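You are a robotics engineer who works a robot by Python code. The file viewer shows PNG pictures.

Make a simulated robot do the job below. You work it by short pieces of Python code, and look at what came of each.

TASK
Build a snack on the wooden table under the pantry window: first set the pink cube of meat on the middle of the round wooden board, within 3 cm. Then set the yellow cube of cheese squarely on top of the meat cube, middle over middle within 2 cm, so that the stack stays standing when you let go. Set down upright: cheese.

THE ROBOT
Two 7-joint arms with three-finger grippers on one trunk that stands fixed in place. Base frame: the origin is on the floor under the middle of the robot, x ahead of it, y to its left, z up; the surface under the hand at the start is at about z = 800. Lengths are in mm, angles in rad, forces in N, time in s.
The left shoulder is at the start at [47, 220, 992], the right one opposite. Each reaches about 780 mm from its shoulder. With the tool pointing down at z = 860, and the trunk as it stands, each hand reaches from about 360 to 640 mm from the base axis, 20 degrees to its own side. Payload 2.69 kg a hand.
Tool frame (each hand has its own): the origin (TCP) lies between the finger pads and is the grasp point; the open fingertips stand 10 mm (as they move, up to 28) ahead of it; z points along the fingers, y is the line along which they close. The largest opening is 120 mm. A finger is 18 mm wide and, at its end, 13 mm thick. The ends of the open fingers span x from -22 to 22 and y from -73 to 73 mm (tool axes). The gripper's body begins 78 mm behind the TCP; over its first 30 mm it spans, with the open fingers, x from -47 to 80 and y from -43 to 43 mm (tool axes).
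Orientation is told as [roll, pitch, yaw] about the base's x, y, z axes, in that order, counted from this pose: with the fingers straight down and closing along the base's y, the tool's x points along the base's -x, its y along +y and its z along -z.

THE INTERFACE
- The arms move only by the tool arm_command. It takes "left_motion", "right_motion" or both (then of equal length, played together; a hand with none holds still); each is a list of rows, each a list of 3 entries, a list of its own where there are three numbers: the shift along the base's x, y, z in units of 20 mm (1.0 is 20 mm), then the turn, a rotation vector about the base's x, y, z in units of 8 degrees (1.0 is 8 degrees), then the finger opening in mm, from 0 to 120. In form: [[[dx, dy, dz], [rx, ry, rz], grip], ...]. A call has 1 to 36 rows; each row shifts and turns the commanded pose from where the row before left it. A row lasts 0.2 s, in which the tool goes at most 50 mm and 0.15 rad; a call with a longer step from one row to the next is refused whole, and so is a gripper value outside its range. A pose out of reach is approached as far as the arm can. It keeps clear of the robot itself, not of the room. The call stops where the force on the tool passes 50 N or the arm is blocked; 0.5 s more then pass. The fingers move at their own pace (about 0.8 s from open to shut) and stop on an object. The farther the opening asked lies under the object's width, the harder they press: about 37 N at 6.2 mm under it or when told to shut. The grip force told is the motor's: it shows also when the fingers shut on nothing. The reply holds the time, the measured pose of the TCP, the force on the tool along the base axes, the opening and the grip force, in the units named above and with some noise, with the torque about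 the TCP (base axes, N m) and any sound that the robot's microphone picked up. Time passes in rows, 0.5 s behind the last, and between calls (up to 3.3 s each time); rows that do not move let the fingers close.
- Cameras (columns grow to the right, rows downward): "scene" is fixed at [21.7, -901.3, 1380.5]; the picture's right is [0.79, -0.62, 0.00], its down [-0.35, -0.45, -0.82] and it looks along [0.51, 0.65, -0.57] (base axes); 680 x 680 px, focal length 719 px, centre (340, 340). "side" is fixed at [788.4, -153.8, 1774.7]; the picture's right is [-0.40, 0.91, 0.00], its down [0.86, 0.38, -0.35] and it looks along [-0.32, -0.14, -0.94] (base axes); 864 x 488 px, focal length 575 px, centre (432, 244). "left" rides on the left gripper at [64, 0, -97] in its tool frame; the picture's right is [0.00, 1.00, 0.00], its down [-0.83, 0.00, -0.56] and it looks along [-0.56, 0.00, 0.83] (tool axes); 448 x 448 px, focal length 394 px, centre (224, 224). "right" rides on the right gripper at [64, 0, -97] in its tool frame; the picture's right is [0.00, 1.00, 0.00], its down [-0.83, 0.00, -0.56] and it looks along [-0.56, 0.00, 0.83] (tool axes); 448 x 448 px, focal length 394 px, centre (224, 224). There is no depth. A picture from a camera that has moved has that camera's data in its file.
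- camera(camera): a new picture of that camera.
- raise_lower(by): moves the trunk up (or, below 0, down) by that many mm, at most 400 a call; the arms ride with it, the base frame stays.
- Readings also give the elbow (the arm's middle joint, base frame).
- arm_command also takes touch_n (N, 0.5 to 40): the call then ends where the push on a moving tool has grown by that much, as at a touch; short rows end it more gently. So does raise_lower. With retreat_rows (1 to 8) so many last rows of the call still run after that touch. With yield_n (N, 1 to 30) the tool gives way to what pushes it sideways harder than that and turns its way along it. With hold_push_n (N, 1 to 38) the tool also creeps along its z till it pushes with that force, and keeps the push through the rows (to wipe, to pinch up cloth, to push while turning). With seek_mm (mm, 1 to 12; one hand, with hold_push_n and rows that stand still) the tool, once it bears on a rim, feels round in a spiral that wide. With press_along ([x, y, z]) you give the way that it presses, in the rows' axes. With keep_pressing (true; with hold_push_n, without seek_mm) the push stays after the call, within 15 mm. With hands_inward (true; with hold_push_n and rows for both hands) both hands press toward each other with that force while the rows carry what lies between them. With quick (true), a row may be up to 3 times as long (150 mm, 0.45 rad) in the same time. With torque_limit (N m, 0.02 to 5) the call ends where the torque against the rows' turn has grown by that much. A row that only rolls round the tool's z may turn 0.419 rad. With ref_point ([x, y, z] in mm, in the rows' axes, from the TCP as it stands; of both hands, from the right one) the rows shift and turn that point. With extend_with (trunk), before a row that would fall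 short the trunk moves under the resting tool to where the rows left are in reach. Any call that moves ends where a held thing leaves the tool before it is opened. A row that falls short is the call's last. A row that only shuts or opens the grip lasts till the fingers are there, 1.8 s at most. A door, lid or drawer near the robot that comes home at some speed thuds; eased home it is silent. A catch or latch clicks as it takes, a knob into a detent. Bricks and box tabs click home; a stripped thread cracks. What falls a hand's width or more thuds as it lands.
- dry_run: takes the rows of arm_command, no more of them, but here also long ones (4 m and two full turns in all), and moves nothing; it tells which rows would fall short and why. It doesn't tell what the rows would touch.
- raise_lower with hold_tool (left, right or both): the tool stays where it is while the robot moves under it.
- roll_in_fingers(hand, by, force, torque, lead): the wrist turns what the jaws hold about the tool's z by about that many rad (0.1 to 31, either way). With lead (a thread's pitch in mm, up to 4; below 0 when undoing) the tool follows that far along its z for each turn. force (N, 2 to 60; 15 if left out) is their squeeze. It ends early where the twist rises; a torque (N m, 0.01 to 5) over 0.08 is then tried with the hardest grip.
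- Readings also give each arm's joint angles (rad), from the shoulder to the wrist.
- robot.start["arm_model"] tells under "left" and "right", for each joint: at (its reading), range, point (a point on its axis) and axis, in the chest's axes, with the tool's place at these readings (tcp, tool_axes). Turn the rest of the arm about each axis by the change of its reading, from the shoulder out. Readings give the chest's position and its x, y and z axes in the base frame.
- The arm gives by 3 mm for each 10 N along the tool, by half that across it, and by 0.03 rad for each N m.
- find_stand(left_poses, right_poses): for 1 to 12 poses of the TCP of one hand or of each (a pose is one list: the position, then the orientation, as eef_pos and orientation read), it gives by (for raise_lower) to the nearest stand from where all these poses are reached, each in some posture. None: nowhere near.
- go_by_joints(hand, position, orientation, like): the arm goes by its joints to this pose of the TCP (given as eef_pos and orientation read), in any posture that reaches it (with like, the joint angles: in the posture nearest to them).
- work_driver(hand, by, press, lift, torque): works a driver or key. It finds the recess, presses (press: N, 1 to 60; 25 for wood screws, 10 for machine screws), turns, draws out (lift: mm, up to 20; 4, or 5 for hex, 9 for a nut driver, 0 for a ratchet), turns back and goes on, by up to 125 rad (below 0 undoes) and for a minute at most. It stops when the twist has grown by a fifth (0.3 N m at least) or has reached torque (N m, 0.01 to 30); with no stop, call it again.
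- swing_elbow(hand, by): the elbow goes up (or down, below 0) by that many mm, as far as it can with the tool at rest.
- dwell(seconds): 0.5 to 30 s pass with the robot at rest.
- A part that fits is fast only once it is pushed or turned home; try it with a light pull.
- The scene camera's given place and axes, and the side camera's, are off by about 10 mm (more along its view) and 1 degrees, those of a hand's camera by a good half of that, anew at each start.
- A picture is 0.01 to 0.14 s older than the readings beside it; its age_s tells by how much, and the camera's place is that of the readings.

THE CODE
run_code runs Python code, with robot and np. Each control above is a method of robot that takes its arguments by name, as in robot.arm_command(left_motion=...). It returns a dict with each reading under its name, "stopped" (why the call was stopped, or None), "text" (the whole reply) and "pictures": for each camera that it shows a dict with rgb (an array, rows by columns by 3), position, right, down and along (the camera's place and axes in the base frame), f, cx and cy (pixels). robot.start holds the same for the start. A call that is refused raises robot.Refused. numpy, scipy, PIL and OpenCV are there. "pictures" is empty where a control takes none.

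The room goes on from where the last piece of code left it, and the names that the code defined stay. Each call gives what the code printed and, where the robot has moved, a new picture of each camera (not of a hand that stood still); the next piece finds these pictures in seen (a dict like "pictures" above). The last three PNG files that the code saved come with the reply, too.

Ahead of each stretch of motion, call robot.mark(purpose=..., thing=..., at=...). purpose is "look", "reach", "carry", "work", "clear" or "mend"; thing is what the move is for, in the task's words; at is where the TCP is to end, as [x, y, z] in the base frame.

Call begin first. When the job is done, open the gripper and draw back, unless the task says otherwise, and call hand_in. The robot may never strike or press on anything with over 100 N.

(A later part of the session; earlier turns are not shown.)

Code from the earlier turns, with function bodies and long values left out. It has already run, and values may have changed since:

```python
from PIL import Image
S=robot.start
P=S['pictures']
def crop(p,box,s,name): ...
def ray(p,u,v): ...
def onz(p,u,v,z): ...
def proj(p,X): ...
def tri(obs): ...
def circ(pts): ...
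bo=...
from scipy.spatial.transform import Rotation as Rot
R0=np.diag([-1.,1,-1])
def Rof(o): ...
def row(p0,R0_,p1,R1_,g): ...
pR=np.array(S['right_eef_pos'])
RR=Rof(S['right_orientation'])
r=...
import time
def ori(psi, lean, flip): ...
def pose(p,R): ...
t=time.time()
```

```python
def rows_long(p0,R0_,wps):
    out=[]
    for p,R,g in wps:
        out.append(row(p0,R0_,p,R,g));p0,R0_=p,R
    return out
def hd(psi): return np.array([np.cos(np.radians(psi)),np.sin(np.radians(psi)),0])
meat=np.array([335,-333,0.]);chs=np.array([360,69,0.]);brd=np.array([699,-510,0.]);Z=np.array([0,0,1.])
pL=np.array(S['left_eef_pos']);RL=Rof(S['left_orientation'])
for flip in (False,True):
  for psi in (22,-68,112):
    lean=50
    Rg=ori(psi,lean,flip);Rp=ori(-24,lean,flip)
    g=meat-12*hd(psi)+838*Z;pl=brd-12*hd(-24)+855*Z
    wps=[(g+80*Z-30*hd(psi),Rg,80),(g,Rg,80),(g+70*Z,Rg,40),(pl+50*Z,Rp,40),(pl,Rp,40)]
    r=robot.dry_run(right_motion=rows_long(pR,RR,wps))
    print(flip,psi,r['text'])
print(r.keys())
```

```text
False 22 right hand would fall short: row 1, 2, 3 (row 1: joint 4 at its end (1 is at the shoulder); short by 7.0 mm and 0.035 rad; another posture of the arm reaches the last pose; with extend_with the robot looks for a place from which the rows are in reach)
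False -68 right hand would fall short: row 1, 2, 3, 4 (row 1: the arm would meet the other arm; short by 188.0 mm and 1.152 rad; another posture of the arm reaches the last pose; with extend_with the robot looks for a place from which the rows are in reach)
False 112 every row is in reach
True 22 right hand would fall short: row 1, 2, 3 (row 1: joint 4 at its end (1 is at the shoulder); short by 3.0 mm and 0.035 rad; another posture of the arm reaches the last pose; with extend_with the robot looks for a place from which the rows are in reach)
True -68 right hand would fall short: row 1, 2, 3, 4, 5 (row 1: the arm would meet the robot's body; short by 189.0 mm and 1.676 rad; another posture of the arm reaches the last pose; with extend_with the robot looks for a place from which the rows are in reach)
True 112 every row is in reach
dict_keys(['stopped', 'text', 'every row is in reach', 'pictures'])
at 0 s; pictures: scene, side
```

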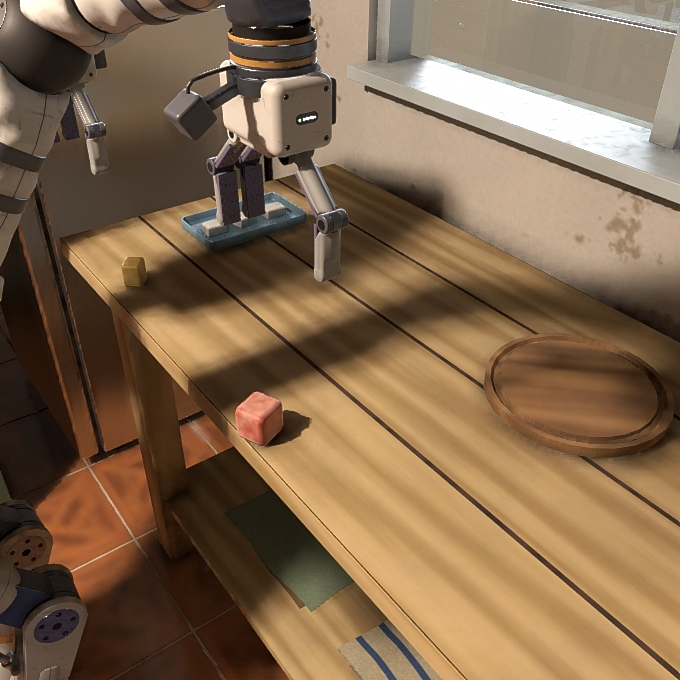

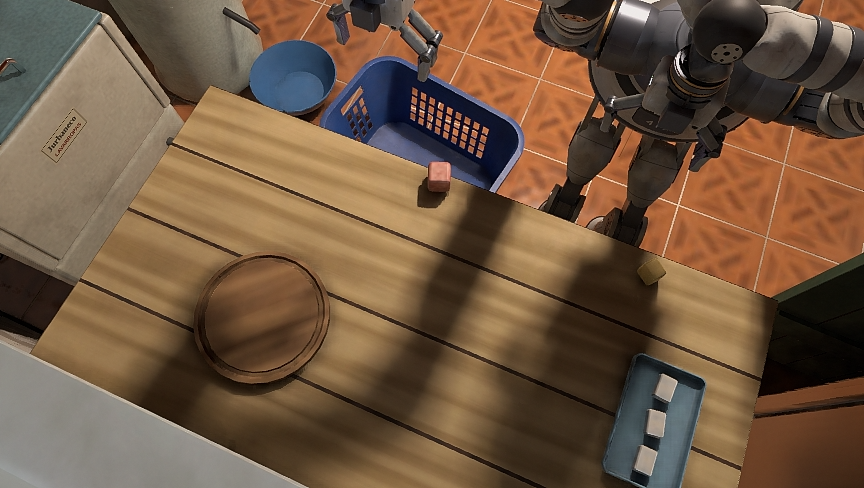

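```python
def fk(hand,q,st=S):
    m=S['arm_model'][hand]
    Rc=np.array(st['chest axes']).T;pc=np.array(st['chest position'])
    R=np.eye(3);t=np.zeros(3);pts=[];axs=[]
    for i in range(7):
        a=np.array(m['axis'][i]);p=np.array(m['point'][i])
        pts.append(pc+Rc@(R@p+t));axs.append(Rc@R@a)
        Ri=Rot.from_rotvec(a/np.linalg.norm(a)*(q[i]-m['at'][i])).as_matrix()
        t=t+R@(p-Ri@p);R=R@Ri
    tcp=pc+Rc@(R@np.array(m['tcp'])+t);Rt=Rc@R@np.array(m['tool_axes']).T
    return tcp,Rt,np.array(pts),np.array(axs)
print(fk('right',S['right_joint angles'])[:3])
def ik(hand,q,p,R):
    rg=np.array(S['arm_model'][hand]['range']);q=np.array(q,float)
    Rt_=R.as_matrix()@R0
    for it in range(40):
        tcp,Rt,pts,axs=fk(hand,q)
        e=np.r_[(p-tcp)/300,Rot.from_matrix(Rt_@Rt.T).as_rotvec()]
        if np.linalg.norm(e)<1e-3:break
        J=np.vstack([np.cross(axs,tcp-pts).T/300,axs.T])
        for k in range(3):
            dq=J.T@np.linalg.solve(J@J.T+1e-3*np.eye(6),e)
            bad=((q>=rg[:,1]-1e-6)&(dq>0))|((q<=rg[:,0]+1e-6)&(dq<0))
            if not bad.any():break
            J[:,bad]=0
        q=np.clip(q+dq,rg[:,0],rg[:,1])
    return q,np.linalg.norm(e)
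def sim(hand,q,p0,R0_,wps,n=15):
    for p,R,g in wps:
        rv=(R*R0_.inv()).as_rotvec();em=0
        for s in np.linspace(0,1,n+1)[1:]:
            q,e=ik(hand,q,p0+(p-p0)*s,Rot.from_rotvec(rv*s)*R0_);em=max(em,e)
        f=fk(hand,q);print('  ',q,round(em,3),'elbow',f[2][3].round(),'wrist',f[2][5].round())
        p0,R0_=p,R
    return q
for flip in (False,True):
  for psc in (51,141):
    lean=50;psi=112
    Rg=ori(psi,lean,flip);Rp=ori(-24,lean,flip);Rc=ori(psc,lean,flip)
    g=meat-12*hd(psi)+838*Z;pl=brd-12*hd(-24)+855*Z;c=chs-12*hd(psc)+838*Z
    wps=[(g+80*Z-30*hd(psi),Rg,80),(g,Rg,80),(g+70*Z,Rg,40),(pl+50*Z,Rp,40),(pl,Rp,40),(pl+60*Z-60*hd(-24),Rp,70),(c+80*Z-30*hd(psc),Rc,70),(c,Rc,70),(c+80*Z,Rc,30),(pl+70*Z,Rp,30),(pl+40*Z,Rp,30)]
    rr=rows_long(pR,RR,wps)
    ll=[[[0,0,0],[0,0,0],120] for _ in rr]; ll[5]=row(pL,RL,[313,400,1100],RL,120)
    r=robot.dry_run(right_motion=rr[:9],left_motion=ll[:9])
    print(flip,psc,r['text'])
    sim('right',S['right_joint angles'],pR,RR,wps)
```

```text
(array([ 312.96, -434.16, 1104.69]), array([[-1.,  0., -0.],
       [ 0.,  1.,  0.],
       [ 0.,  0., -1.]]), array([[  46.98, -154.51,  991.3 ],
       [  46.95, -220.51,  991.3 ],
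       [  95.98, -206.42, 1062.25],
       [ 215.25, -201.38, 1229.87],
       [ 256.2 , -268.31, 1275.1 ],
       [ 313.1 , -434.68, 1325.08],
       [ 312.99, -434.55, 1270.07]]))
False 51 left hand would fall short: row 6, 7, 8, 9 (row 6: joint 1, 6 at its end (1 is at the shoulder); short by 188.0 mm and 0.0 rad; another posture of the arm reaches the last pose; with extend_with the robot looks for a place from which the rows are in reach)
right hand would fall short: row 7, 8, 9 (row 7: joint 2, 3, 6 at its end (1 is at the shoulder); short by 370.0 mm and 0.82 rad; the last pose is in reach with the trunk moved by 50.0 mm; with extend_with the robot looks for a place from which the rows are in reach)
   [ 2.76  0.34 -0.74  1.27  0.58 -1.93 -2.89] 0.0 elbow [ 255. -335. 1162.] wrist [ 414. -528. 1060.]
   [ 2.66  0.32 -0.67  1.47  0.62 -1.69 -2.99] 0.0 elbow [ 273. -328. 1142.] wrist [ 403. -501.  980.]
   [ 2.8   0.27 -0.73  1.45  0.59 -1.84 -2.92] 0.0 elbow [ 252. -315. 1177.] wrist [ 403. -501. 1050.]
   [ 2.32  0.08 -1.04  0.83  1.41 -0.63 -0.61] 0.0 elbow [ 325. -267. 1071.] wrist [ 534. -436. 1047.]
   [ 2.26  0.09 -0.96  0.86  1.49 -0.53 -0.72] 0.0 elbow [ 329. -268. 1051.] wrist [ 534. -436.  997.]
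   [ 2.55 -0.08 -0.9   1.32  1.6  -0.54 -1.03] 0.001 elbow [ 304. -220. 1132.] wrist [ 479. -412. 1057.]
   [ 2.97  0.3   0.62  2.51  2.86 -0.53  2.68] 0.376 elbow [ 225. -290. 1213.] wrist [ 257. -131.  996.]
   [ 2.97 -0.09  0.57  2.41  2.86 -0.65  2.95] 0.22 elbow [ 229. -178. 1216.] wrist [262. -87. 964.]
   [ 2.97  0.22  0.67  2.34  2.86 -0.36  2.77] 0.211 elbow [ 227. -267. 1217.] wrist [ 290. -101. 1013.]
   [2.17 0.46 0.31 0.03 2.86 0.86 3.  ] 0.259 elbow [ 312. -342. 1012.] wrist [ 545. -466. 1073.]
   [2.11 0.46 0.34 0.03 2.86 0.81 3.  ] 0.108 elbow [ 313. -342.  996.] wrist [ 548. -467. 1043.]
False 141 left hand would fall short: row 6, 7, 8, 9 (row 6: joint 1, 6 at its end (1 is at the shoulder); short by 188.0 mm and 0.0 rad; another posture of the arm reaches the last pose; with extend_with the robot looks for a place from which the rows are in reach)
   [ 2.76  0.34 -0.74  1.27  0.58 -1.93 -2.89] 0.0 elbow [ 255. -335. 1162.] wrist [ 414. -528. 1060.]
   [ 2.66  0.32 -0.67  1.47  0.62 -1.69 -2.99] 0.0 elbow [ 273. -328. 1142.] wrist [ 403. -501.  980.]
   [ 2.8   0.27 -0.73  1.45  0.59 -1.84 -2.92] 0.0 elbow [ 252. -315. 1177.] wrist [ 403. -501. 1050.]
   [ 2.32  0.08 -1.04  0.83  1.41 -0.63 -0.61] 0.0 elbow [ 325. -267. 1071.] wrist [ 534. -436. 1047.]
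   [ 2.26  0.09 -0.96  0.86  1.49 -0.53 -0.72] 0.0 elbow [ 329. -268. 1051.] wrist [ 534. -436.  997.]
   [ 2.55 -0.08 -0.9   1.32  1.6  -0.54 -1.03] 0.001 elbow [ 304. -220. 1132.] wrist [ 479. -412. 1057.]
   [ 2.69 -0.4  -0.06  1.1   0.94 -1.79 -2.38] 0.0 elbow [ 271. -108. 1143.] wrist [ 524.  -64. 1060.]
   [ 2.62 -0.4   0.08  1.26  0.87 -1.54 -2.47] 0.0 elbow [ 280. -105. 1124.] wrist [501. -45. 980.]
   [ 2.77 -0.38  0.1   1.22  0.87 -1.68 -2.35] 0.0 elbow [ 259. -111. 1161.] wrist [ 501.  -45. 1060.]
   [ 2.38  0.1  -0.98  0.8   1.26 -0.63 -0.54] 0.001 elbow [ 319. -273. 1085.] wrist [ 534. -436. 1067.]
   [ 2.35  0.1  -0.92  0.84  1.31 -0.56 -0.62] 0.0 elbow [ 322. -272. 1075.] wrist [ 534. -436. 1037.]
True 51 left hand would fall short: row 6, 7, 8, 9 (row 6: joint 1, 6 at its end (1 is at the shoulder); short by 188.0 mm and 0.0 rad; another posture of the arm reaches the last pose; with extend_with the robot looks for a place from which the rows are in reach)
right hand would fall short: row 7, 8, 9 (row 7: joint 2, 3, 6 at its end (1 is at the shoulder); short by 368.0 mm and 0.803 rad; the last pose is in reach with the trunk moved by 50.0 mm; with extend_with the robot looks for a place from which the rows are in reach)
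   [ 2.67  0.26 -0.88  1.27  0.7  -2.01  0.14] 0.0 elbow [ 273. -316. 1150.] wrist [ 414. -528. 1060.]
   [ 2.57  0.22 -0.8   1.47  0.75 -1.78  0.04] 0.0 elbow [ 292. -303. 1128.] wrist [ 403. -501.  980.]
   [ 2.71  0.17 -0.87  1.45  0.7  -1.92  0.1 ] 0.0 elbow [ 273. -292. 1163.] wrist [ 403. -501. 1050.]
   [ 2.29  0.06 -1.13  0.83  1.5  -0.67  2.53] 0.0 elbow [ 327. -263. 1064.] wrist [ 534. -436. 1047.]
   [ 2.22  0.06 -1.06  0.86  1.59 -0.58  2.42] 0.0 elbow [ 332. -263. 1043.] wrist [ 534. -436.  997.]
   [ 2.49 -0.12 -1.02  1.32  1.7  -0.63  2.13] 0.001 elbow [ 311. -209. 1116.] wrist [ 479. -412. 1057.]
   [2.92 0.45 1.06 2.5  0.94 0.6  1.67] 0.376 elbow [ 222. -325. 1201.] wrist [ 227.  -95. 1060.]
   [2.56 0.32 1.03 2.43 0.56 0.8  1.8 ] 0.001 elbow [ 294. -290. 1131.] wrist [246. -71. 980.]
   [2.89 0.36 1.06 2.39 0.95 0.58 1.66] 0.001 elbow [ 234. -301. 1202.] wrist [ 246.  -71. 1060.]
   [2.46 0.69 0.73 0.8  1.76 0.67 0.56] 0.001 elbow [ 267. -393. 1078.] wrist [ 534. -437. 1067.]
   [2.42 0.71 0.7  0.84 1.72 0.6  0.64] 0.0 elbow [ 269. -395. 1068.] wrist [ 534. -437. 1037.]
True 141 left hand would fall short: row 6, 7, 8, 9 (row 6: joint 1, 6 at its end (1 is at the shoulder); short by 188.0 mm and 0.0 rad; another posture of the arm reaches the last pose; with extend_with the robot looks for a place from which the rows are in reach)
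   [ 2.67  0.26 -0.88  1.27  0.7  -2.01  0.14] 0.0 elbow [ 273. -316. 1150.] wrist [ 414. -528. 1060.]
   [ 2.57  0.22 -0.8   1.47  0.75 -1.78  0.04] 0.0 elbow [ 292. -303. 1128.] wrist [ 403. -501.  980.]
   [ 2.71  0.17 -0.87  1.45  0.7  -1.92  0.1 ] 0.0 elbow [ 273. -292. 1163.] wrist [ 403. -501. 1050.]
   [ 2.29  0.06 -1.13  0.83  1.5  -0.67  2.53] 0.0 elbow [ 327. -263. 1064.] wrist [ 534. -436. 1047.]
   [ 2.22  0.06 -1.06  0.86  1.59 -0.58  2.42] 0.0 elbow [ 332. -263. 1043.] wrist [ 534. -436.  997.]
   [ 2.49 -0.12 -1.02  1.32  1.7  -0.63  2.13] 0.001 elbow [ 311. -209. 1116.] wrist [ 479. -412. 1057.]
   [ 2.69 -0.4  -0.06  1.1   0.94 -1.79  0.76] 0.001 elbow [ 271. -108. 1143.] wrist [ 524.  -64. 1060.]
   [ 2.62 -0.4   0.08  1.26  0.87 -1.54  0.68] 0.0 elbow [ 280. -105. 1125.] wrist [501. -45. 980.]
   [ 2.77 -0.38  0.1   1.22  0.87 -1.68  0.79] 0.0 elbow [ 259. -111. 1161.] wrist [ 500.  -45. 1060.]
   [ 2.38  0.1  -0.98  0.8   1.26 -0.63  2.6 ] 0.001 elbow [ 319. -273. 1084.] wrist [ 534. -436. 1067.]
   [ 2.35  0.1  -0.92  0.84  1.31 -0.56  2.53] 0.0 elbow [ 322. -272. 1075.] wrist [ 534. -436. 1037.]
at 0 s; pictures: scene, side
```

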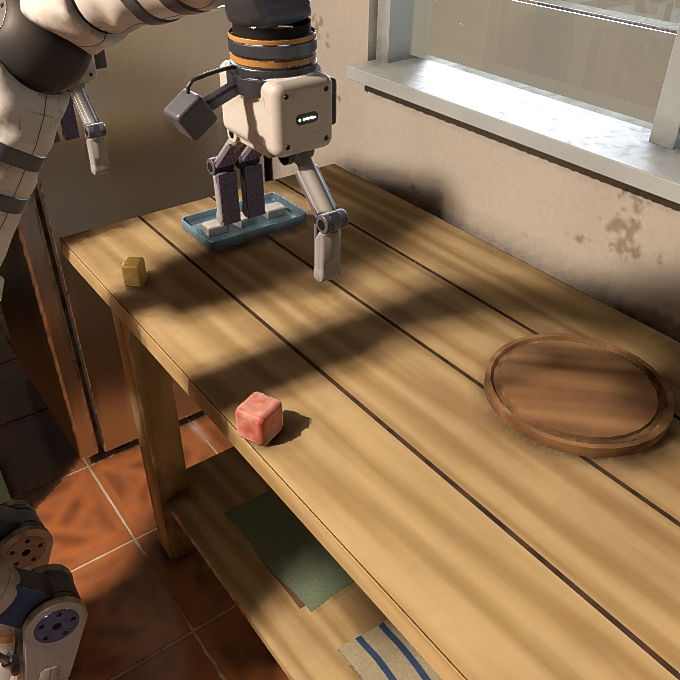

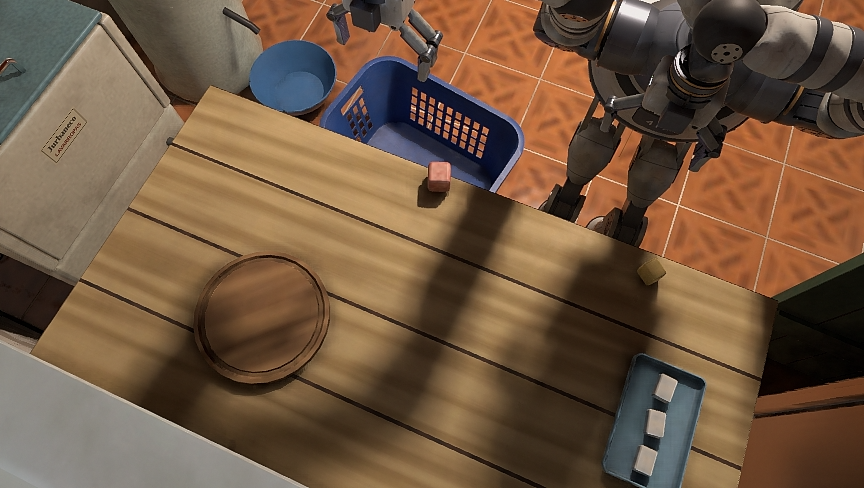

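```python
from scipy.interpolate import PchipInterpolator
LEAN=50
last=S
def cur(h='right'): return np.array(last[h+'_eef_pos'],float),Rof(last[h+'_orientation'])
def ease(n,a=0.25):
    t=(np.arange(n)+.5)/n
    v=np.minimum(1,np.minimum(t,1-t)/a);return np.cumsum(v)/v.sum()
def mkrows(fn,h='right',vmax=42,wmax=0.14,nmin=3,n=None,a=0.25):
    # fn(s)->(p,R,g), s in 0..1 ; re-timed by the larger of shift and turn
    ss=np.linspace(0,1,201);Q=[fn(s) for s in ss]
    c=np.r_[0,np.cumsum([max(np.linalg.norm(Q[i+1][0]-Q[i][0])/vmax,(Q[i+1][1]*Q[i][1].inv()).magnitude()/wmax,1e-6) for i in range(200)])]
    if n is None: n=min(36,max(nmin,int(np.ceil(c[-1]/(1-a)))))
    p0,R_=cur(h);out=[]
    for e in ease(n,a):
        p,R,g=fn(float(np.interp(e*c[-1],c,ss)))
        out.append(row(p0,R_,p,R,float(g)));p0,R_=p,R
    return out
def line(p1,R1,g,h='right'):
    p0,R_=cur(h);rv=(R1*R_.inv()).as_rotvec()
    return lambda s:(p0+(np.array(p1)-p0)*s,Rot.from_rotvec(rv*s)*R_,g)
def show(r):
    for k in ('stopped','clock','right_eef_pos','right_orientation','right_contact_force','right_width','right_grasp_force','right_joint angles','right_elbow','chest position'): print(k,r[k])
    for l in r['text'].split('\n'):
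        if 'sound' in l or 'heard' in l or 'short' in l: print(l)
Rg=ori(112,LEAN,True)
g=meat-14*hd(112)+841*Z
pre=g+55*Z-35*hd(112)
rr=mkrows(line(pre,Rg,80))
d=robot.dry_run(right_motion=rr);print(len(rr),d['text'])
if 'every row is in reach' in d['text']:
    robot.mark(purpose='reach',thing='pink cube of meat',at=list(map(float,g)))
    last=robot.arm_command(right_motion=rr);print(last['text'])
```

```text
14 every row is in reach
clock: 3.4
left_eef_pos: [278.9, -36.8, 1070.7]
left_orientation: [-0.001, -0.003, 0.0]
left_contact_force: [0.1, -0.2, 0.0]
left_wrist_torque: [-0.01, -0.01, -0.01]
left_width: 120.0
left_grasp_force: 0.1
left_joint angles: [2.96, 0.094, 1.497, 1.452, -0.616, -1.703, 1.389]
left_elbow: [215.5, 217.6, 1232.6]
right_eef_pos: [353.7, -376.3, 896.6]
right_orientation: [-0.001, 0.875, -1.19]
right_contact_force: [-0.6, 0.4, -0.4]
right_wrist_torque: [-0.01, 0.01, -0.01]
right_width: 79.9
right_grasp_force: 0.1
right_joint angles: [2.599, 0.269, -0.894, 1.255, 0.74, -1.995, 0.106]
right_elbow: [282.7, -320.8, 1135.1]
right joints allow a turn about the tool's z of: [2.793, -4.189]
trunk travel left (down, up): [-361.0, 77.0]
chest position: [28.8, -0.3, 999.7]
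chest axes: [[0.9122, 0.0, -0.4098], [0.0, 1.0, 0.0], [0.4098, 0.0, 0.9122]]
at 3 s; pictures: scene, right, side
```

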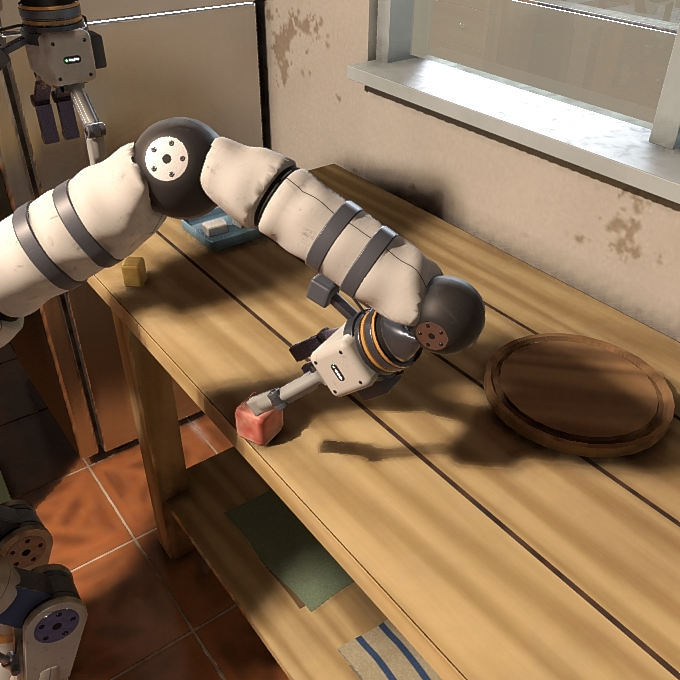

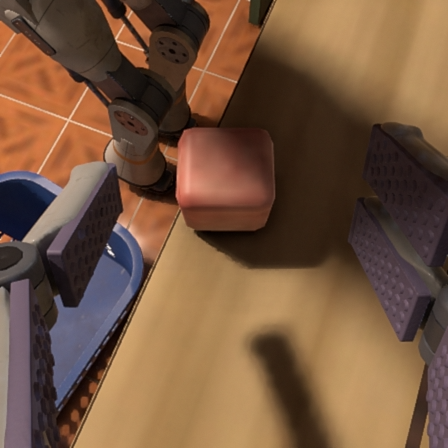

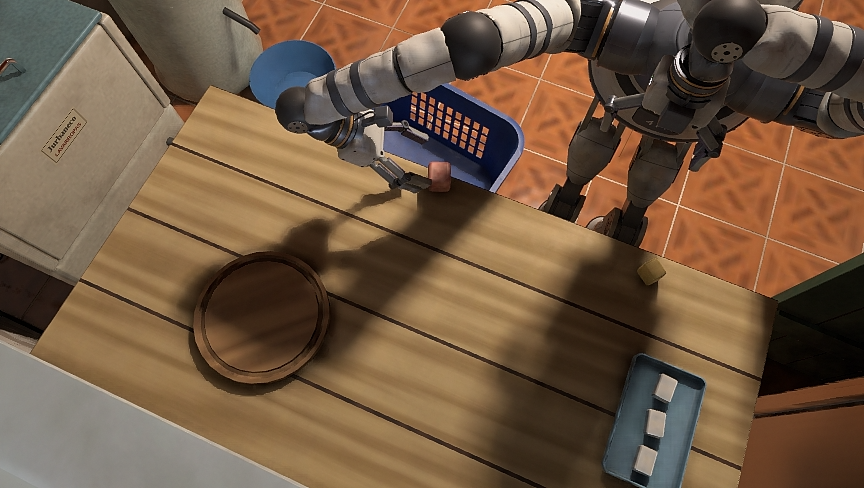

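```python
V1=dict(seen);st1=last
print({a:b for a,b in V1['right'].items() if a!='rgb'})
crop(V1['right'],(0,0,448,448),3,'h1.png')
crop(P['right'],(0,0,448,448),3,'h0.png')
crop(V1['right'],(160,110,290,250),8,'h2.png')
```

```text
{'position': array([ 365.3, -407.7, 1007.5]), 'right': array([0.93, 0.38, 0.  ]), 'down': array([ 0.36, -0.89, -0.28]), 'along': array([-0.1 ,  0.26, -0.96]), 'f': 394.3, 'cx': 224.0, 'cy': 224.0, 'age_s': 0.045}
at 3 s; pictures: h1.png, h0.png, h2.png
```

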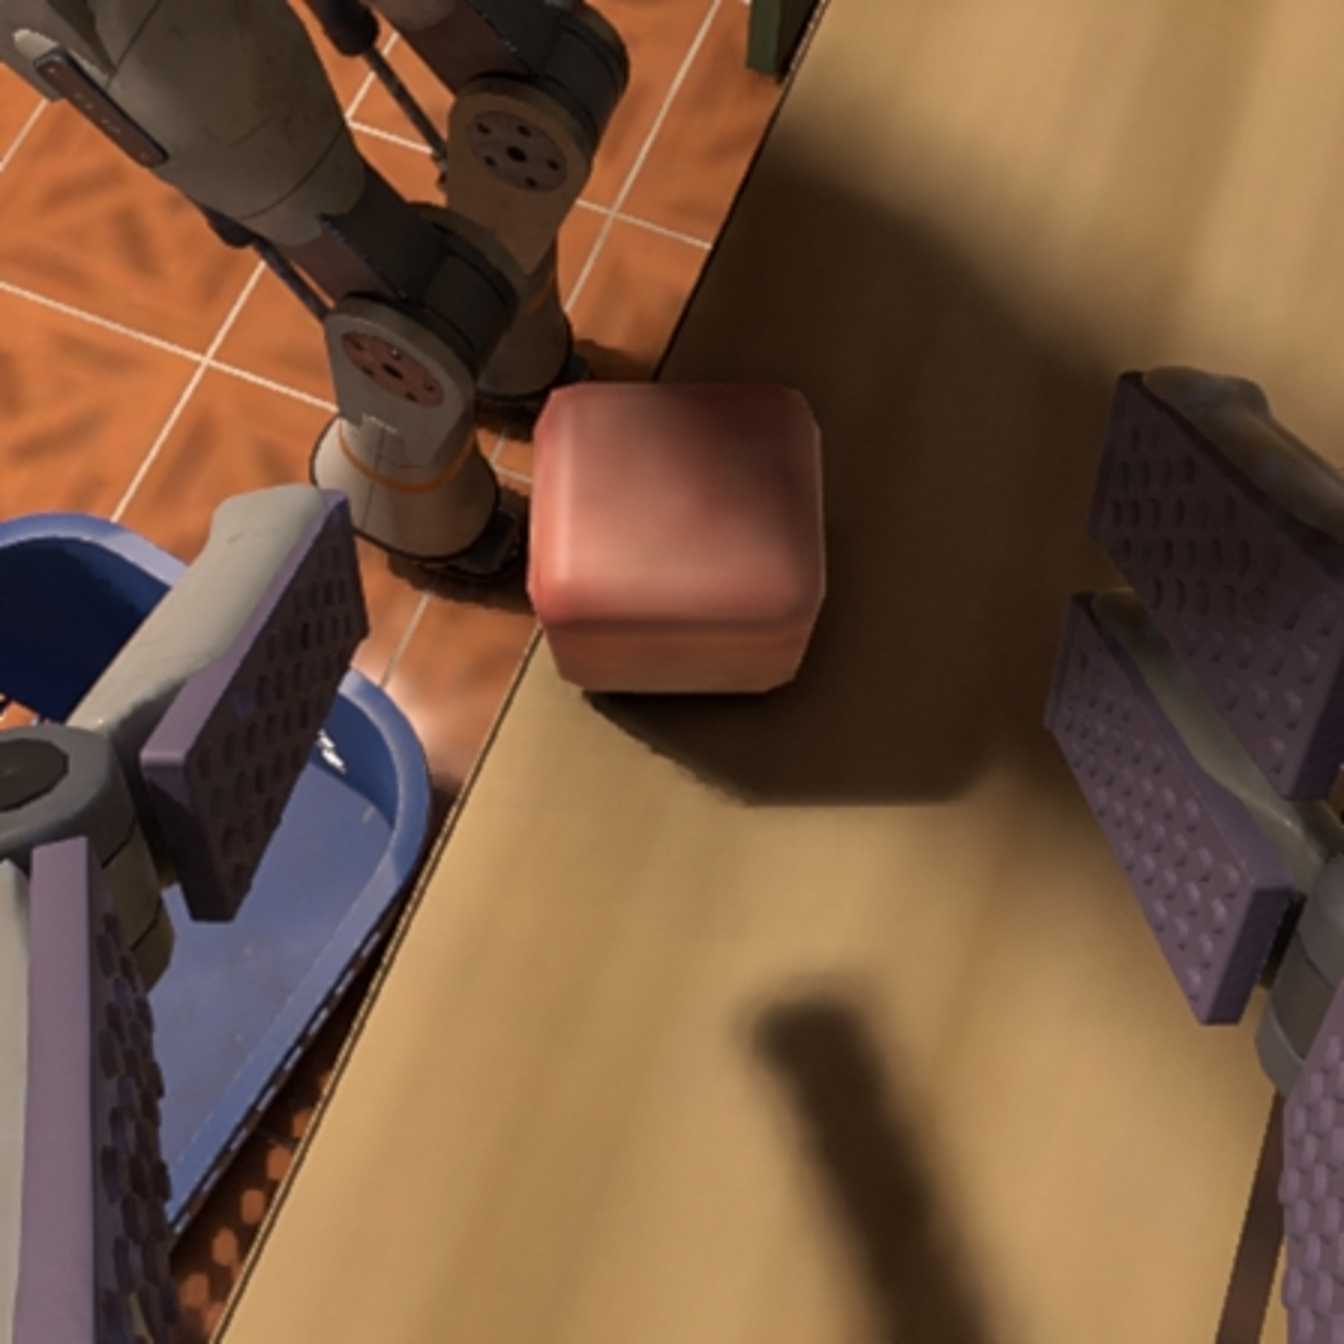

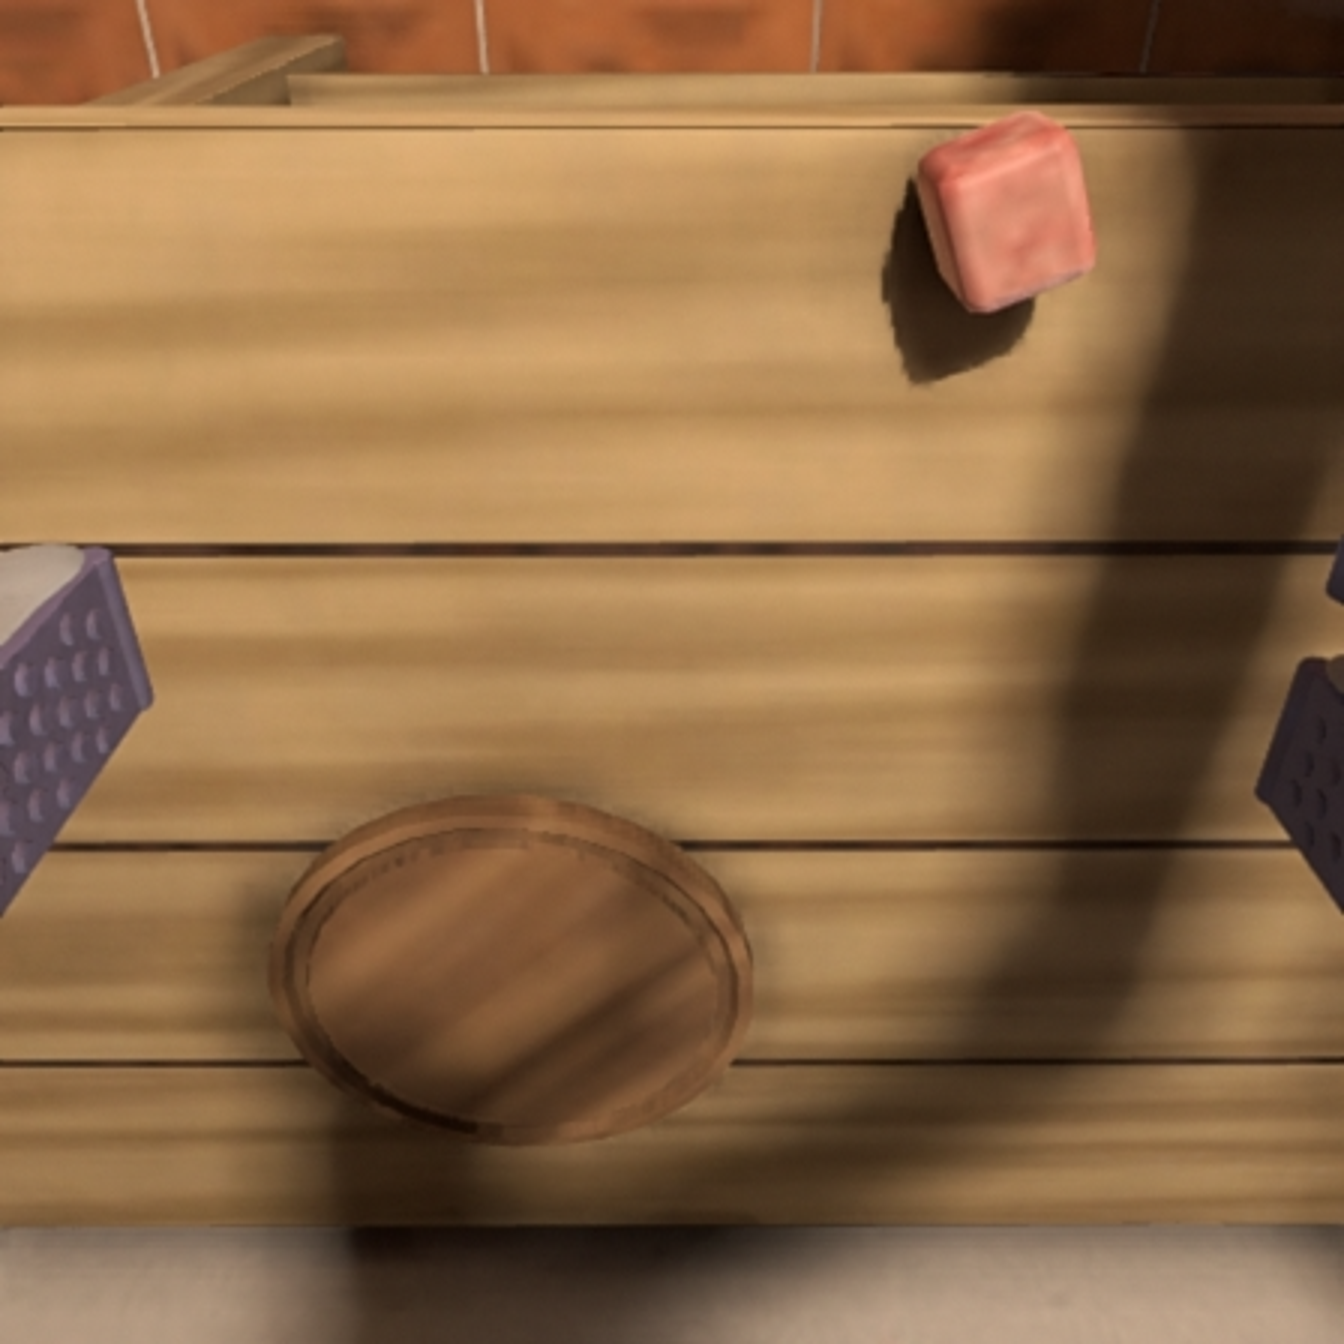

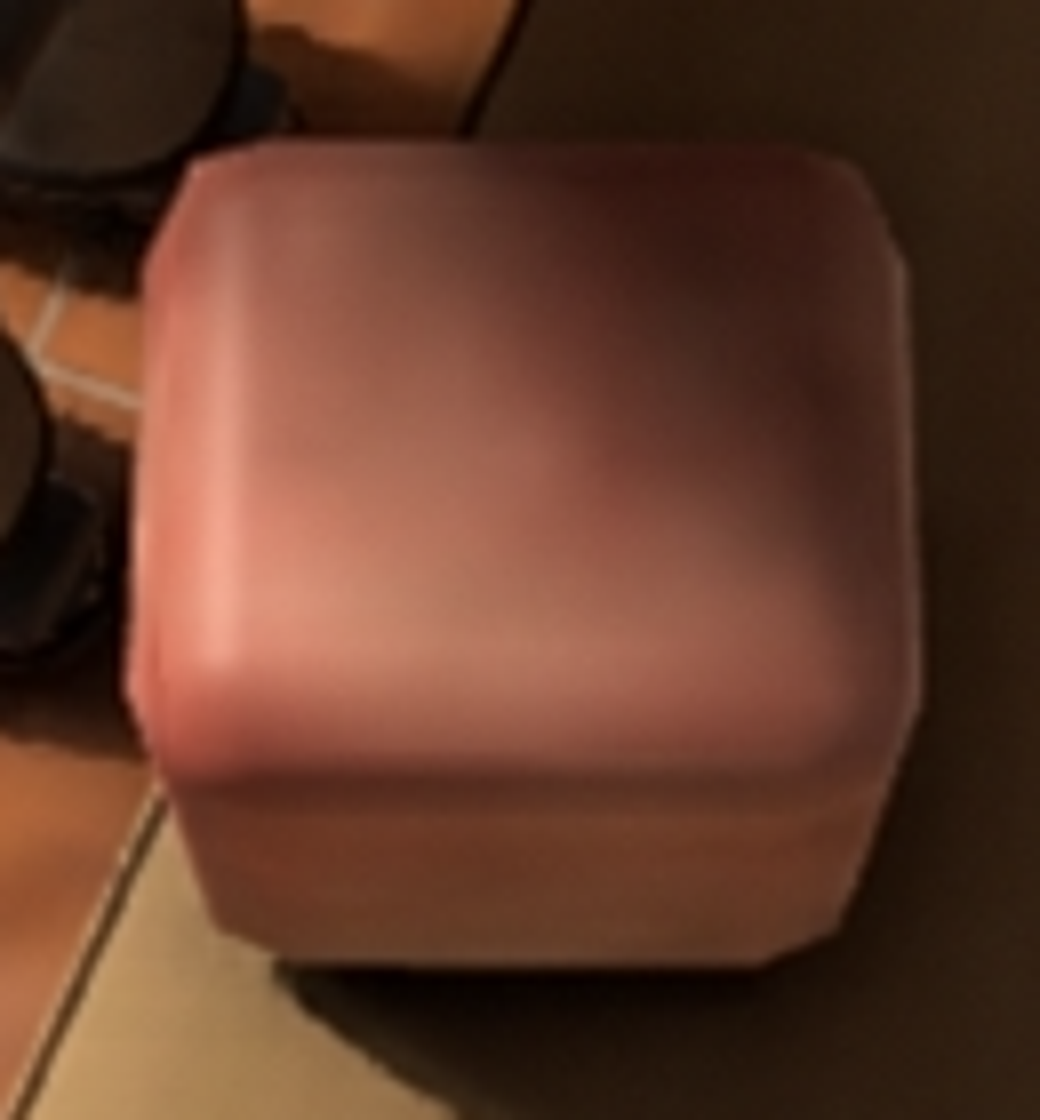

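```python
from scipy.optimize import least_squares
from scipy.spatial import ConvexHull
def adj(p,d):
    # d: shift (3) and turn (3) in camera axes
    B=np.array([p['right'],p['down'],p['along']]).T
    B2=B@Rot.from_rotvec(d[3:6]).as_matrix()
    q=dict(p);q['position']=p['position']+B@d[:3];q['right'],q['down'],q['along']=B2.T
    return q
camT={'position':np.array([64.,0,-97]),'right':np.array([0,1.,0]),'down':np.array([-.831,0,-.5563]),'along':np.array([-.5563,0,.831]),'f':394.3,'cx':224.,'cy':224.}
def cubepts(c,yaw,w,h,r,z0):
    pts=[]
    dirs=[np.array([np.cos(a)*np.cos(b),np.sin(a)*np.cos(b),np.sin(b)]) for a in np.radians([0,45,90]) for b in np.radians([0,45])]+[Z]
    for sx in(-1,1):
        for sy in(-1,1):
            for sz in(-1,1):
                s=np.array([sx,sy,sz])
                for d in dirs: pts.append(s*(np.array([w/2-r,w/2-r,h/2-r])+r*d))
    return Rot.from_euler('z',yaw,degrees=True).apply(pts)+[c[0],c[1],z0+h/2]
def sil(p,X,pts):
    H=ConvexHull(proj(p,X));return (np.array(pts)@H.equations[:,:2].T+H.equations[:,2]).max(1)
m1=[(160+u/8,110+v/8) for u,v in [(300,141),(750,146),(905,290),(920,680),(838,928),(750,968),(300,963),(218,925),(128,680),(143,290),(192,168),(860,172)]]
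m0=[(295+(u-1280)/8,30+v/8) for u,v in [(1660,58),(1520,112),(1400,165),(1370,220),(1400,370),(1430,490),(1500,585),(1560,595),(1700,540),(1825,480),(1842,420),(1815,260),(1785,125),(1720,75)]]
msd=[(400+(u-640)/8,140+v/8) for u,v in [(900,172),(1020,174),(1049,210),(1046,300),(1036,390),(1000,416),(900,412),(864,380),(864,300),(868,205)]]
msc=[(225+u/8,380+v/8) for u,v in [(255,90),(350,128),(440,172),(460,260),(466,360),(390,445),(305,522),(200,492),(105,435),(90,340),(83,250),(165,160)]]
def lineres(p,x0,yaw,z,pts):
    A=proj(p,[[x0+np.tan(yaw)*150,-500,z],[x0-np.tan(yaw)*50,-300,z]]);n=A[1]-A[0];n=np.array([-n[1],n[0]])/np.linalg.norm(n)
    return (np.array(pts)-A[0])@n
def fing(c,zt,L,z0,hw):
    a=hw;b=13.
    X=[(a,-60,z0),(-a,-60,z0),(-b+a,60,z0),(-b-a,60,z0),(b-a,60,z0),(a,-40,zt),(-a,-40,zt),(a,-40,zt-L),(-a,-40,zt-L),(b+a,40,zt),(b-a,40,zt),(-b+a,40,zt),(-b-a,40,zt),(-b+a,40,zt-L),(-b-a,40,zt-L),(b-a,40,zt-L)]
    U=np.array([(108,550),(153,703),(1303,660),(1257,793),(1326,590),(347,497),(368,632),(185,765),(233,918),(1120,375),(1088,532),(1072,597),(1045,722),(1255,888),(1202,1022),(1292,797)])/3
    return (proj(c,np.array(X,float))-U).ravel()
def res(x,verbose=False):
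    dr,dsd,dsc=x[0:6],x[6:12],x[12:18]
    zt,L,z0,hw=x[18:22];mx,my,myaw,mw,mh,mr,tz=x[22:29];bx,by,br,bz=x[29:33];l1,sp,ty=x[33:36]
    r0,r1,sd,sc=adj(P['right'],dr),adj(V1['right'],dr),adj(P['side'],dsd),adj(P['scene'],dsc)
    X=cubepts((mx,my),myaw,mw,mh,mr,tz)
    o={'fing':fing(adj(camT,dr),zt,L,z0,hw)/1.5,'m1':sil(r1,X,m1)/1.,'m0':sil(r0,X,m0)/1.,'msd':sil(sd,X,msd)/.7,'msc':sil(sc,X,msc)/.7}
    for k,c in (('right',r0),('side',sd),('scene',sc)):
        o['b'+k]=np.array([np.linalg.norm(onz(c,u,v,bz)[:2]-[bx,by])-br for u,v in bo[k]])/2
    o['lines']=np.r_[lineres(r0,l1,ty,tz,[(60,183.2),(430,182.6)]),lineres(r0,l1+sp,ty,tz,[(60,282.2),(400,281.7)]),lineres(r0,l1+2*sp,ty,tz,[(60,354.4),(400,354)]),
       lineres(sd,l1,ty,tz,[(172,143),(758,379)]),lineres(sd,l1+sp,ty,tz,[(130,209),(600,408)]),lineres(sd,l1+2*sp,ty,tz,[(80,281),(180+690/6,240+820/6)]),
       lineres(sc,l1,ty,tz,[(140,216),(660,668)]),lineres(sc,l1+sp,ty,tz,[(470+40/6,320+378/6),(470+740/6,320+868/6)]),lineres(sc,l1+2*sp,ty,tz,[(470+330/6,320+40/6),(470+1240/6,320+585/6)])]/1.
    o['prior']=np.r_[dr[:3]/4,dr[3:]/.007,dsd[:3]/8,dsd[3:]/.012,dsc[:3]/8,dsc[3:]/.012,(z0-10)/1,(hw-9)/.5,(tz-800)/5]
    if verbose:
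        for k,v in o.items(): print(k,v.round(1))
    return np.concatenate(list(o.values()))
x0=np.r_[np.zeros(18),22,38,10,9,335,-333,22,42,42,5,800,699,-510,115,817,462,151,0]
sol=least_squares(res,x0,x_scale='jac');x=sol.x;res(x,True)
np.set_printoptions(precision=3)
sg=np.sqrt(np.diag(np.linalg.inv(sol.jac.T@sol.jac)))
for nm,sl in (('right',slice(0,6)),('side',slice(6,12)),('scene',slice(12,18)),('fing',slice(18,22)),('meat',slice(22,29)),('board',slice(29,33)),('lines',slice(33,36))): print(nm,x[sl],'+-',sg[sl])
```

```text
fing [-0.9  0.2 -1.4 -1.7  0.5 -0.1  0.8 -1.1  1.4 -1.8 -1.1 -0.7 -0.7 -0.2
  2.6 -0.3  2.2  2.7  0.8 -0.7  0.7 -1.6  0.7  0.3  0.9 -0.2 -2.   0.4
 -1.6  2.4 -3.   0.8]
m1 [-1.4 -2.   0.8  0.6  0.6 -0.8 -1.5 -0.6  1.5  1.3  1.5  1.3]
m0 [ 0.8  0.5  0.5 -0.6 -1.2 -0.4 -0.1  1.   0.8  0.5 -1.  -1.5 -0.2  0. ]
msd [ 0.7  0.8 -0.4 -1.2 -1.   1.   0.7 -0.5 -1.  -0.8]
msc [ 0.8  0.3  0.6 -0.3  0.4 -1.6 -0.5  1.1  1.  -0.9 -0.2 -1.3]
bright [ 0.2 -0.5 -1.   0.1 -0.   0.2 -0.8 -0.6 -0.5 -0.3  0.1  0.4]
bside [ 0.8  0.2  0.  -0.2  1.6 -0.  -0.5  0.4  0.4  0.5  0.2  0.6]
bscene [ 0.3 -0.6 -0.3 -0.2 -0.3 -0.3 -0.2 -0.2 -0.1  0.4 -0.3  0.4]
lines [ 1.3  0.4  0.3  0.1 -0.7 -0.4  0.1  0.6 -0.1 -0.7  0.8 -0.2 -0.6 -1.7
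 -0.   0.9 -0.2  0. ]
prior [-1.4  0.   1.2  1.4  0.6  0.6 -0.9 -0.1  1.1  0.5  0.7  0.9  0.8 -0.7
  1.  -1.  -2.  -2.  -0.8 -1.1 -0.1]
right [-5.76   0.118  4.877  0.01   0.004  0.004] +- [0.373 0.58  0.7   0.002 0.003 0.002]
side [-7.145 -0.784  9.161  0.006  0.009  0.011] +- [5.856 6.197 4.085 0.006 0.006 0.003]
scene [ 6.095 -5.652  8.079 -0.012 -0.024 -0.024] +- [4.797 3.5   3.732 0.004 0.005 0.003]
fing [21.985 46.463  9.172  8.457] +- [0.842 0.44  0.754 0.123]
meat [ 332.612 -336.684   21.89    43.847   44.439    8.135  799.57 ] +- [0.294 0.896 0.702 0.605 1.185 0.673 1.766]
board [ 687.699 -511.151  113.33   817.17 ] +- [1.834 1.421 0.583 2.03 ]
lines [457.298 149.332  -0.   ] +- [0.848 0.773 0.003]
at 3 s; pictures: none, as the robot has not moved
```

```python
DR,DSD,DSC=x[0:6].copy(),x[6:12].copy(),x[12:18].copy()
meat=np.array([x[22],x[23],0]);g=meat-13*hd(112)+840.5*Z
rr=mkrows(line(g,Rg,70),vmax=22)+[[[0,0,0],[0,0,0],39.5]]
d=robot.dry_run(right_motion=rr);print(len(rr),d['text'])
if 'every row is in reach' in d['text']:
    robot.mark(purpose='reach',thing='pink cube of meat',at=list(map(float,g)))
    last=robot.arm_command(right_motion=rr);show(last)
```

```text
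5 every row is in reach
stopped None
clock 5.4
right_eef_pos [336.5, -348.5, 840.8]
right_orientation [0.002, 0.873, -1.185]
right_contact_force [0.5, -0.4, 1.5]
right_width 42.5
right_grasp_force 18.9
right_joint angles [2.592, 0.246, -0.787, 1.468, 0.721, -1.773, 0.047]
right_elbow [286.5, -312.1, 1130.3]
chest position [29.0, -0.3, 999.3]
at 5 s; pictures: scene, right, side
```

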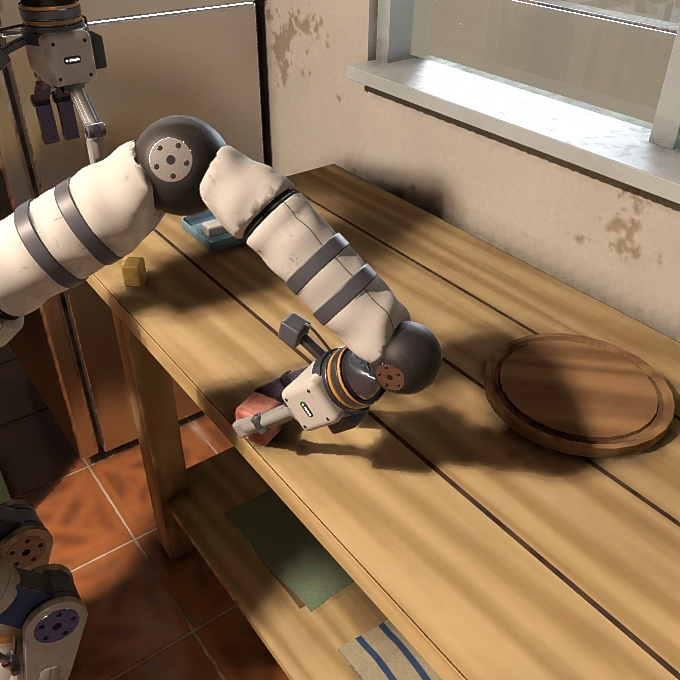

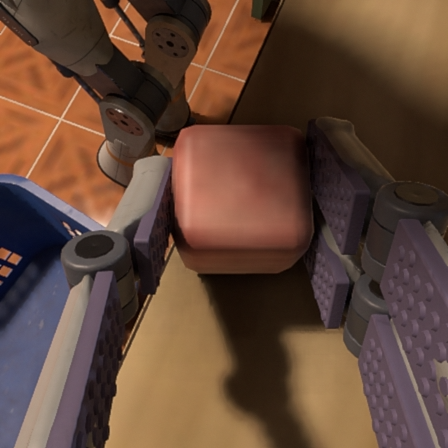

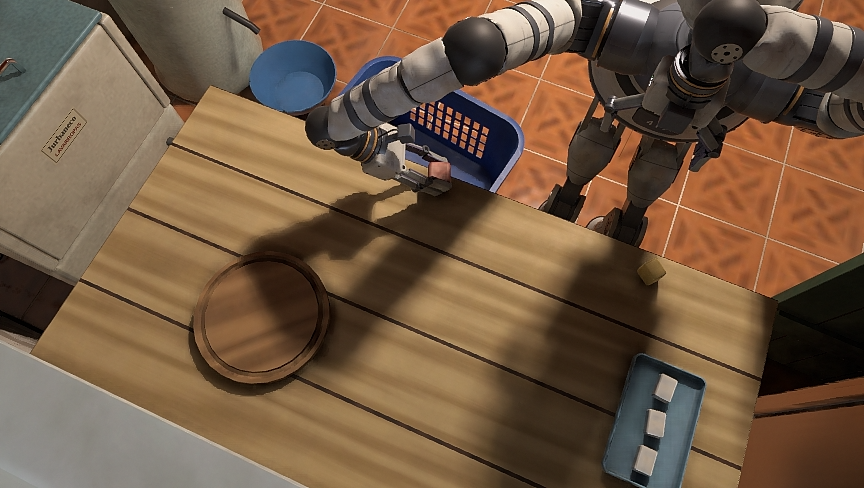

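```python
V2=dict(seen);st2=last
def arc(p1,psi0,psi1,zk,uk,gk,h='right'):
    # zk: [(s,z)], uk: [(s, share of the way across)], gk: grip as a function of s
    p0,R_=cur(h);fz=PchipInterpolator(*zip(*zk));fu=PchipInterpolator(*zip(*uk))
    e=(R_*ori(psi0,LEAN,True).inv()).as_rotvec()
    def fn(s):
        u=float(fu(s));p=p0+(np.array(p1)-p0)*u;p[2]=float(fz(s))
        return p,Rot.from_rotvec(e*(1-s))*ori(psi0+(psi1-psi0)*u,LEAN,True),gk(s)
    return fn
brd=np.array([691,-511,0.]);PSI=-24
pl=brd-13*hd(PSI)+858*Z
p0,_=cur()
fn=arc(pl,112,PSI,[(0,p0[2]),(.15,875),(.5,905),(.85,893),(1,876)],[(0,0),(.12,.02),(.5,.5),(.9,.98),(1,1)],lambda s:39.5)
rr=mkrows(fn,vmax=32,a=.2)
d=robot.dry_run(right_motion=rr);print(len(rr),d['text'])
if 'every row is in reach' in d['text']:
    robot.mark(purpose='carry',thing='pink cube of meat',at=list(map(float,pl)))
    last=robot.arm_command(right_motion=rr);show(last)
```

```text
23 every row is in reach
stopped stopped in row 19 (left hand): the arm was blocked (arm near the robot's body); the commanded pose is now the measured one
clock 9.5
right_eef_pos [604.3, -471.8, 899.4]
right_orientation [-0.021, 0.866, -3.052]
right_contact_force [0.9, 0.0, -1.4]
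right_width 42.5
right_grasp_force 18.4
right_joint angles [2.592, 0.148, -0.883, 1.306, 1.695, -0.979, 1.491]
right_elbow [293.2, -283.1, 1135.1]
chest position [29.1, -0.2, 999.6]
at 10 s; pictures: scene, right, side
```

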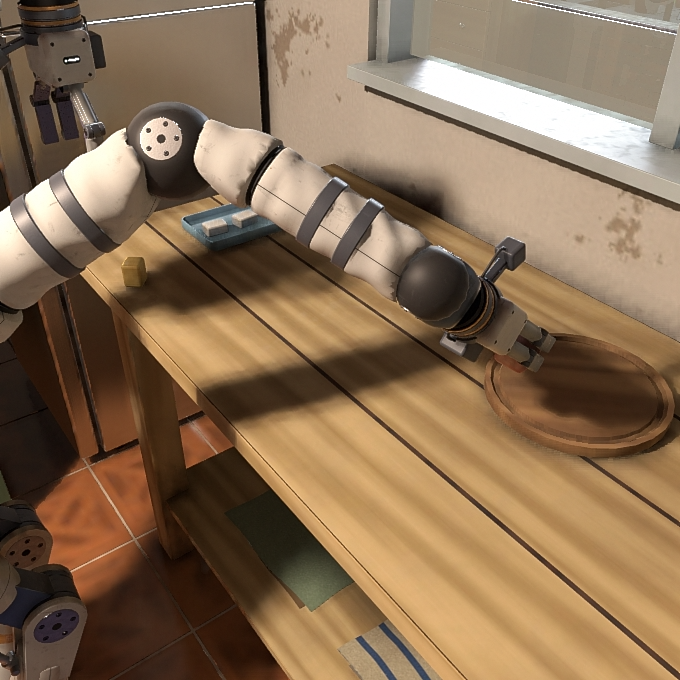

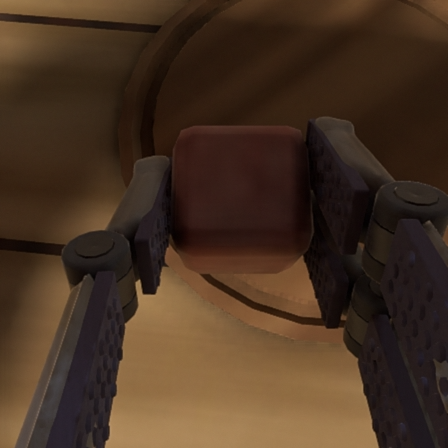

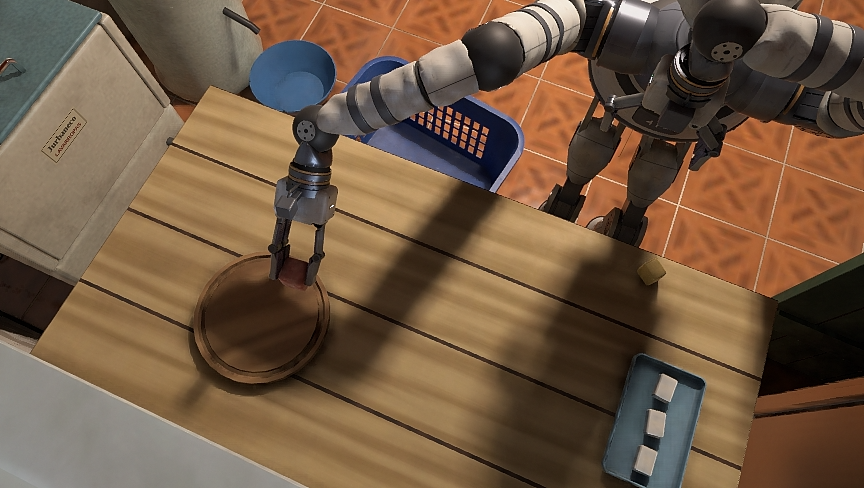

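```python
V3=dict(seen);st3=last
print(last['text'])
for k in ('left_eef_pos','left_orientation','left_joint angles','left_contact_force'): print(k,st2[k])
print('door foot',onz(P['scene'],97,457,0),onz(P['scene'],200,417,0),'green',onz(adj(V1['right'],DR),255,25,0))
W=Image.new('RGB',(1760,880))
W.paste(crop(P['side'],(570,0,790,220),4,'c.png'),(0,0));W.paste(crop(V3['side'],(570,0,790,220),4,'c.png'),(880,0));W.save('c.png')
pl_,Rl_=cur('left')
for t in ([340,190,1060],[360,200,1050],[330,220,1040],[380,180,1070]):
    print(t,robot.dry_run(left_motion=[row(pl_,Rl_,t,Rl_,120)])['text'])
    sim('left',last['left_joint angles'],pl_,Rl_,[(np.array(t),Rl_,120)])
```

```text
clock: 9.5
left_eef_pos: [279.1, -36.7, 1070.6]
left_orientation: [-0.001, -0.001, 0.0]
left_contact_force: [0.2, 0.3, 0.5]
left_wrist_torque: [0.01, 0.01, -0.02]
left_width: 120.0
left_grasp_force: 0.0
left_joint angles: [2.96, 0.094, 1.497, 1.45, -0.616, -1.703, 1.389]
left_elbow: [213.1, 217.0, 1231.1]
right_eef_pos: [604.3, -471.8, 899.4]
right_orientation: [-0.021, 0.866, -3.052]
right_contact_force: [0.9, 0.0, -1.4]
right_wrist_torque: [0.02, 0.05, -0.01]
right_width: 42.5
right_grasp_force: 18.4
right_joint angles: [2.592, 0.148, -0.883, 1.306, 1.695, -0.979, 1.491]
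right_elbow: [293.2, -283.1, 1135.1]
right joints allow a turn about the tool's z of: [1.396, -5.061]
trunk travel left (down, up): [-361.0, 77.0]
chest position: [29.1, -0.2, 999.6]
chest axes: [[0.912, 0.0, -0.4103], [0.0, 1.0, -0.0001], [0.4103, 0.0001, 0.912]]
stops so far: 1
stopped in row 19 (left hand): the arm was blocked (arm near the robot's body); the commanded pose is now the measured one
left_eef_pos [279.0, -36.8, 1070.7]
left_orientation [-0.001, -0.001, 0.0]
left_joint angles [2.96, 0.094, 1.497, 1.45, -0.616, -1.703, 1.389]
left_contact_force [-0.8, 0.0, 0.4]
door foot [389.071 636.887   0.   ] [692.23  609.867   0.   ] green [ 99.068 520.754   0.   ]
[340, 190, 1060] every row is in reach
   [ 2.902  0.729  1.393  1.7   -0.833 -1.905  1.039] 0.0 elbow [ 196.  393. 1174.] wrist [ 340.  190. 1280.]
[360, 200, 1050] every row is in reach
   [ 2.868  0.734  1.365  1.663 -0.884 -1.894  0.976] 0.0 elbow [ 202.  394. 1168.] wrist [ 360.  200. 1270.]
[330, 220, 1040] every row is in reach
   [ 2.9    0.853  1.378  1.813 -0.864 -1.902  1.024] 0.0 elbow [ 182.  421. 1155.] wrist [ 330.  220. 1260.]
[380, 180, 1070] every row is in reach
   [ 2.858  0.616  1.37   1.497 -0.881 -1.922  0.936] 0.0 elbow [ 216.  365. 1181.] wrist [ 380.  180. 1290.]
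at 10 s; pictures: scene, side, c.png
```

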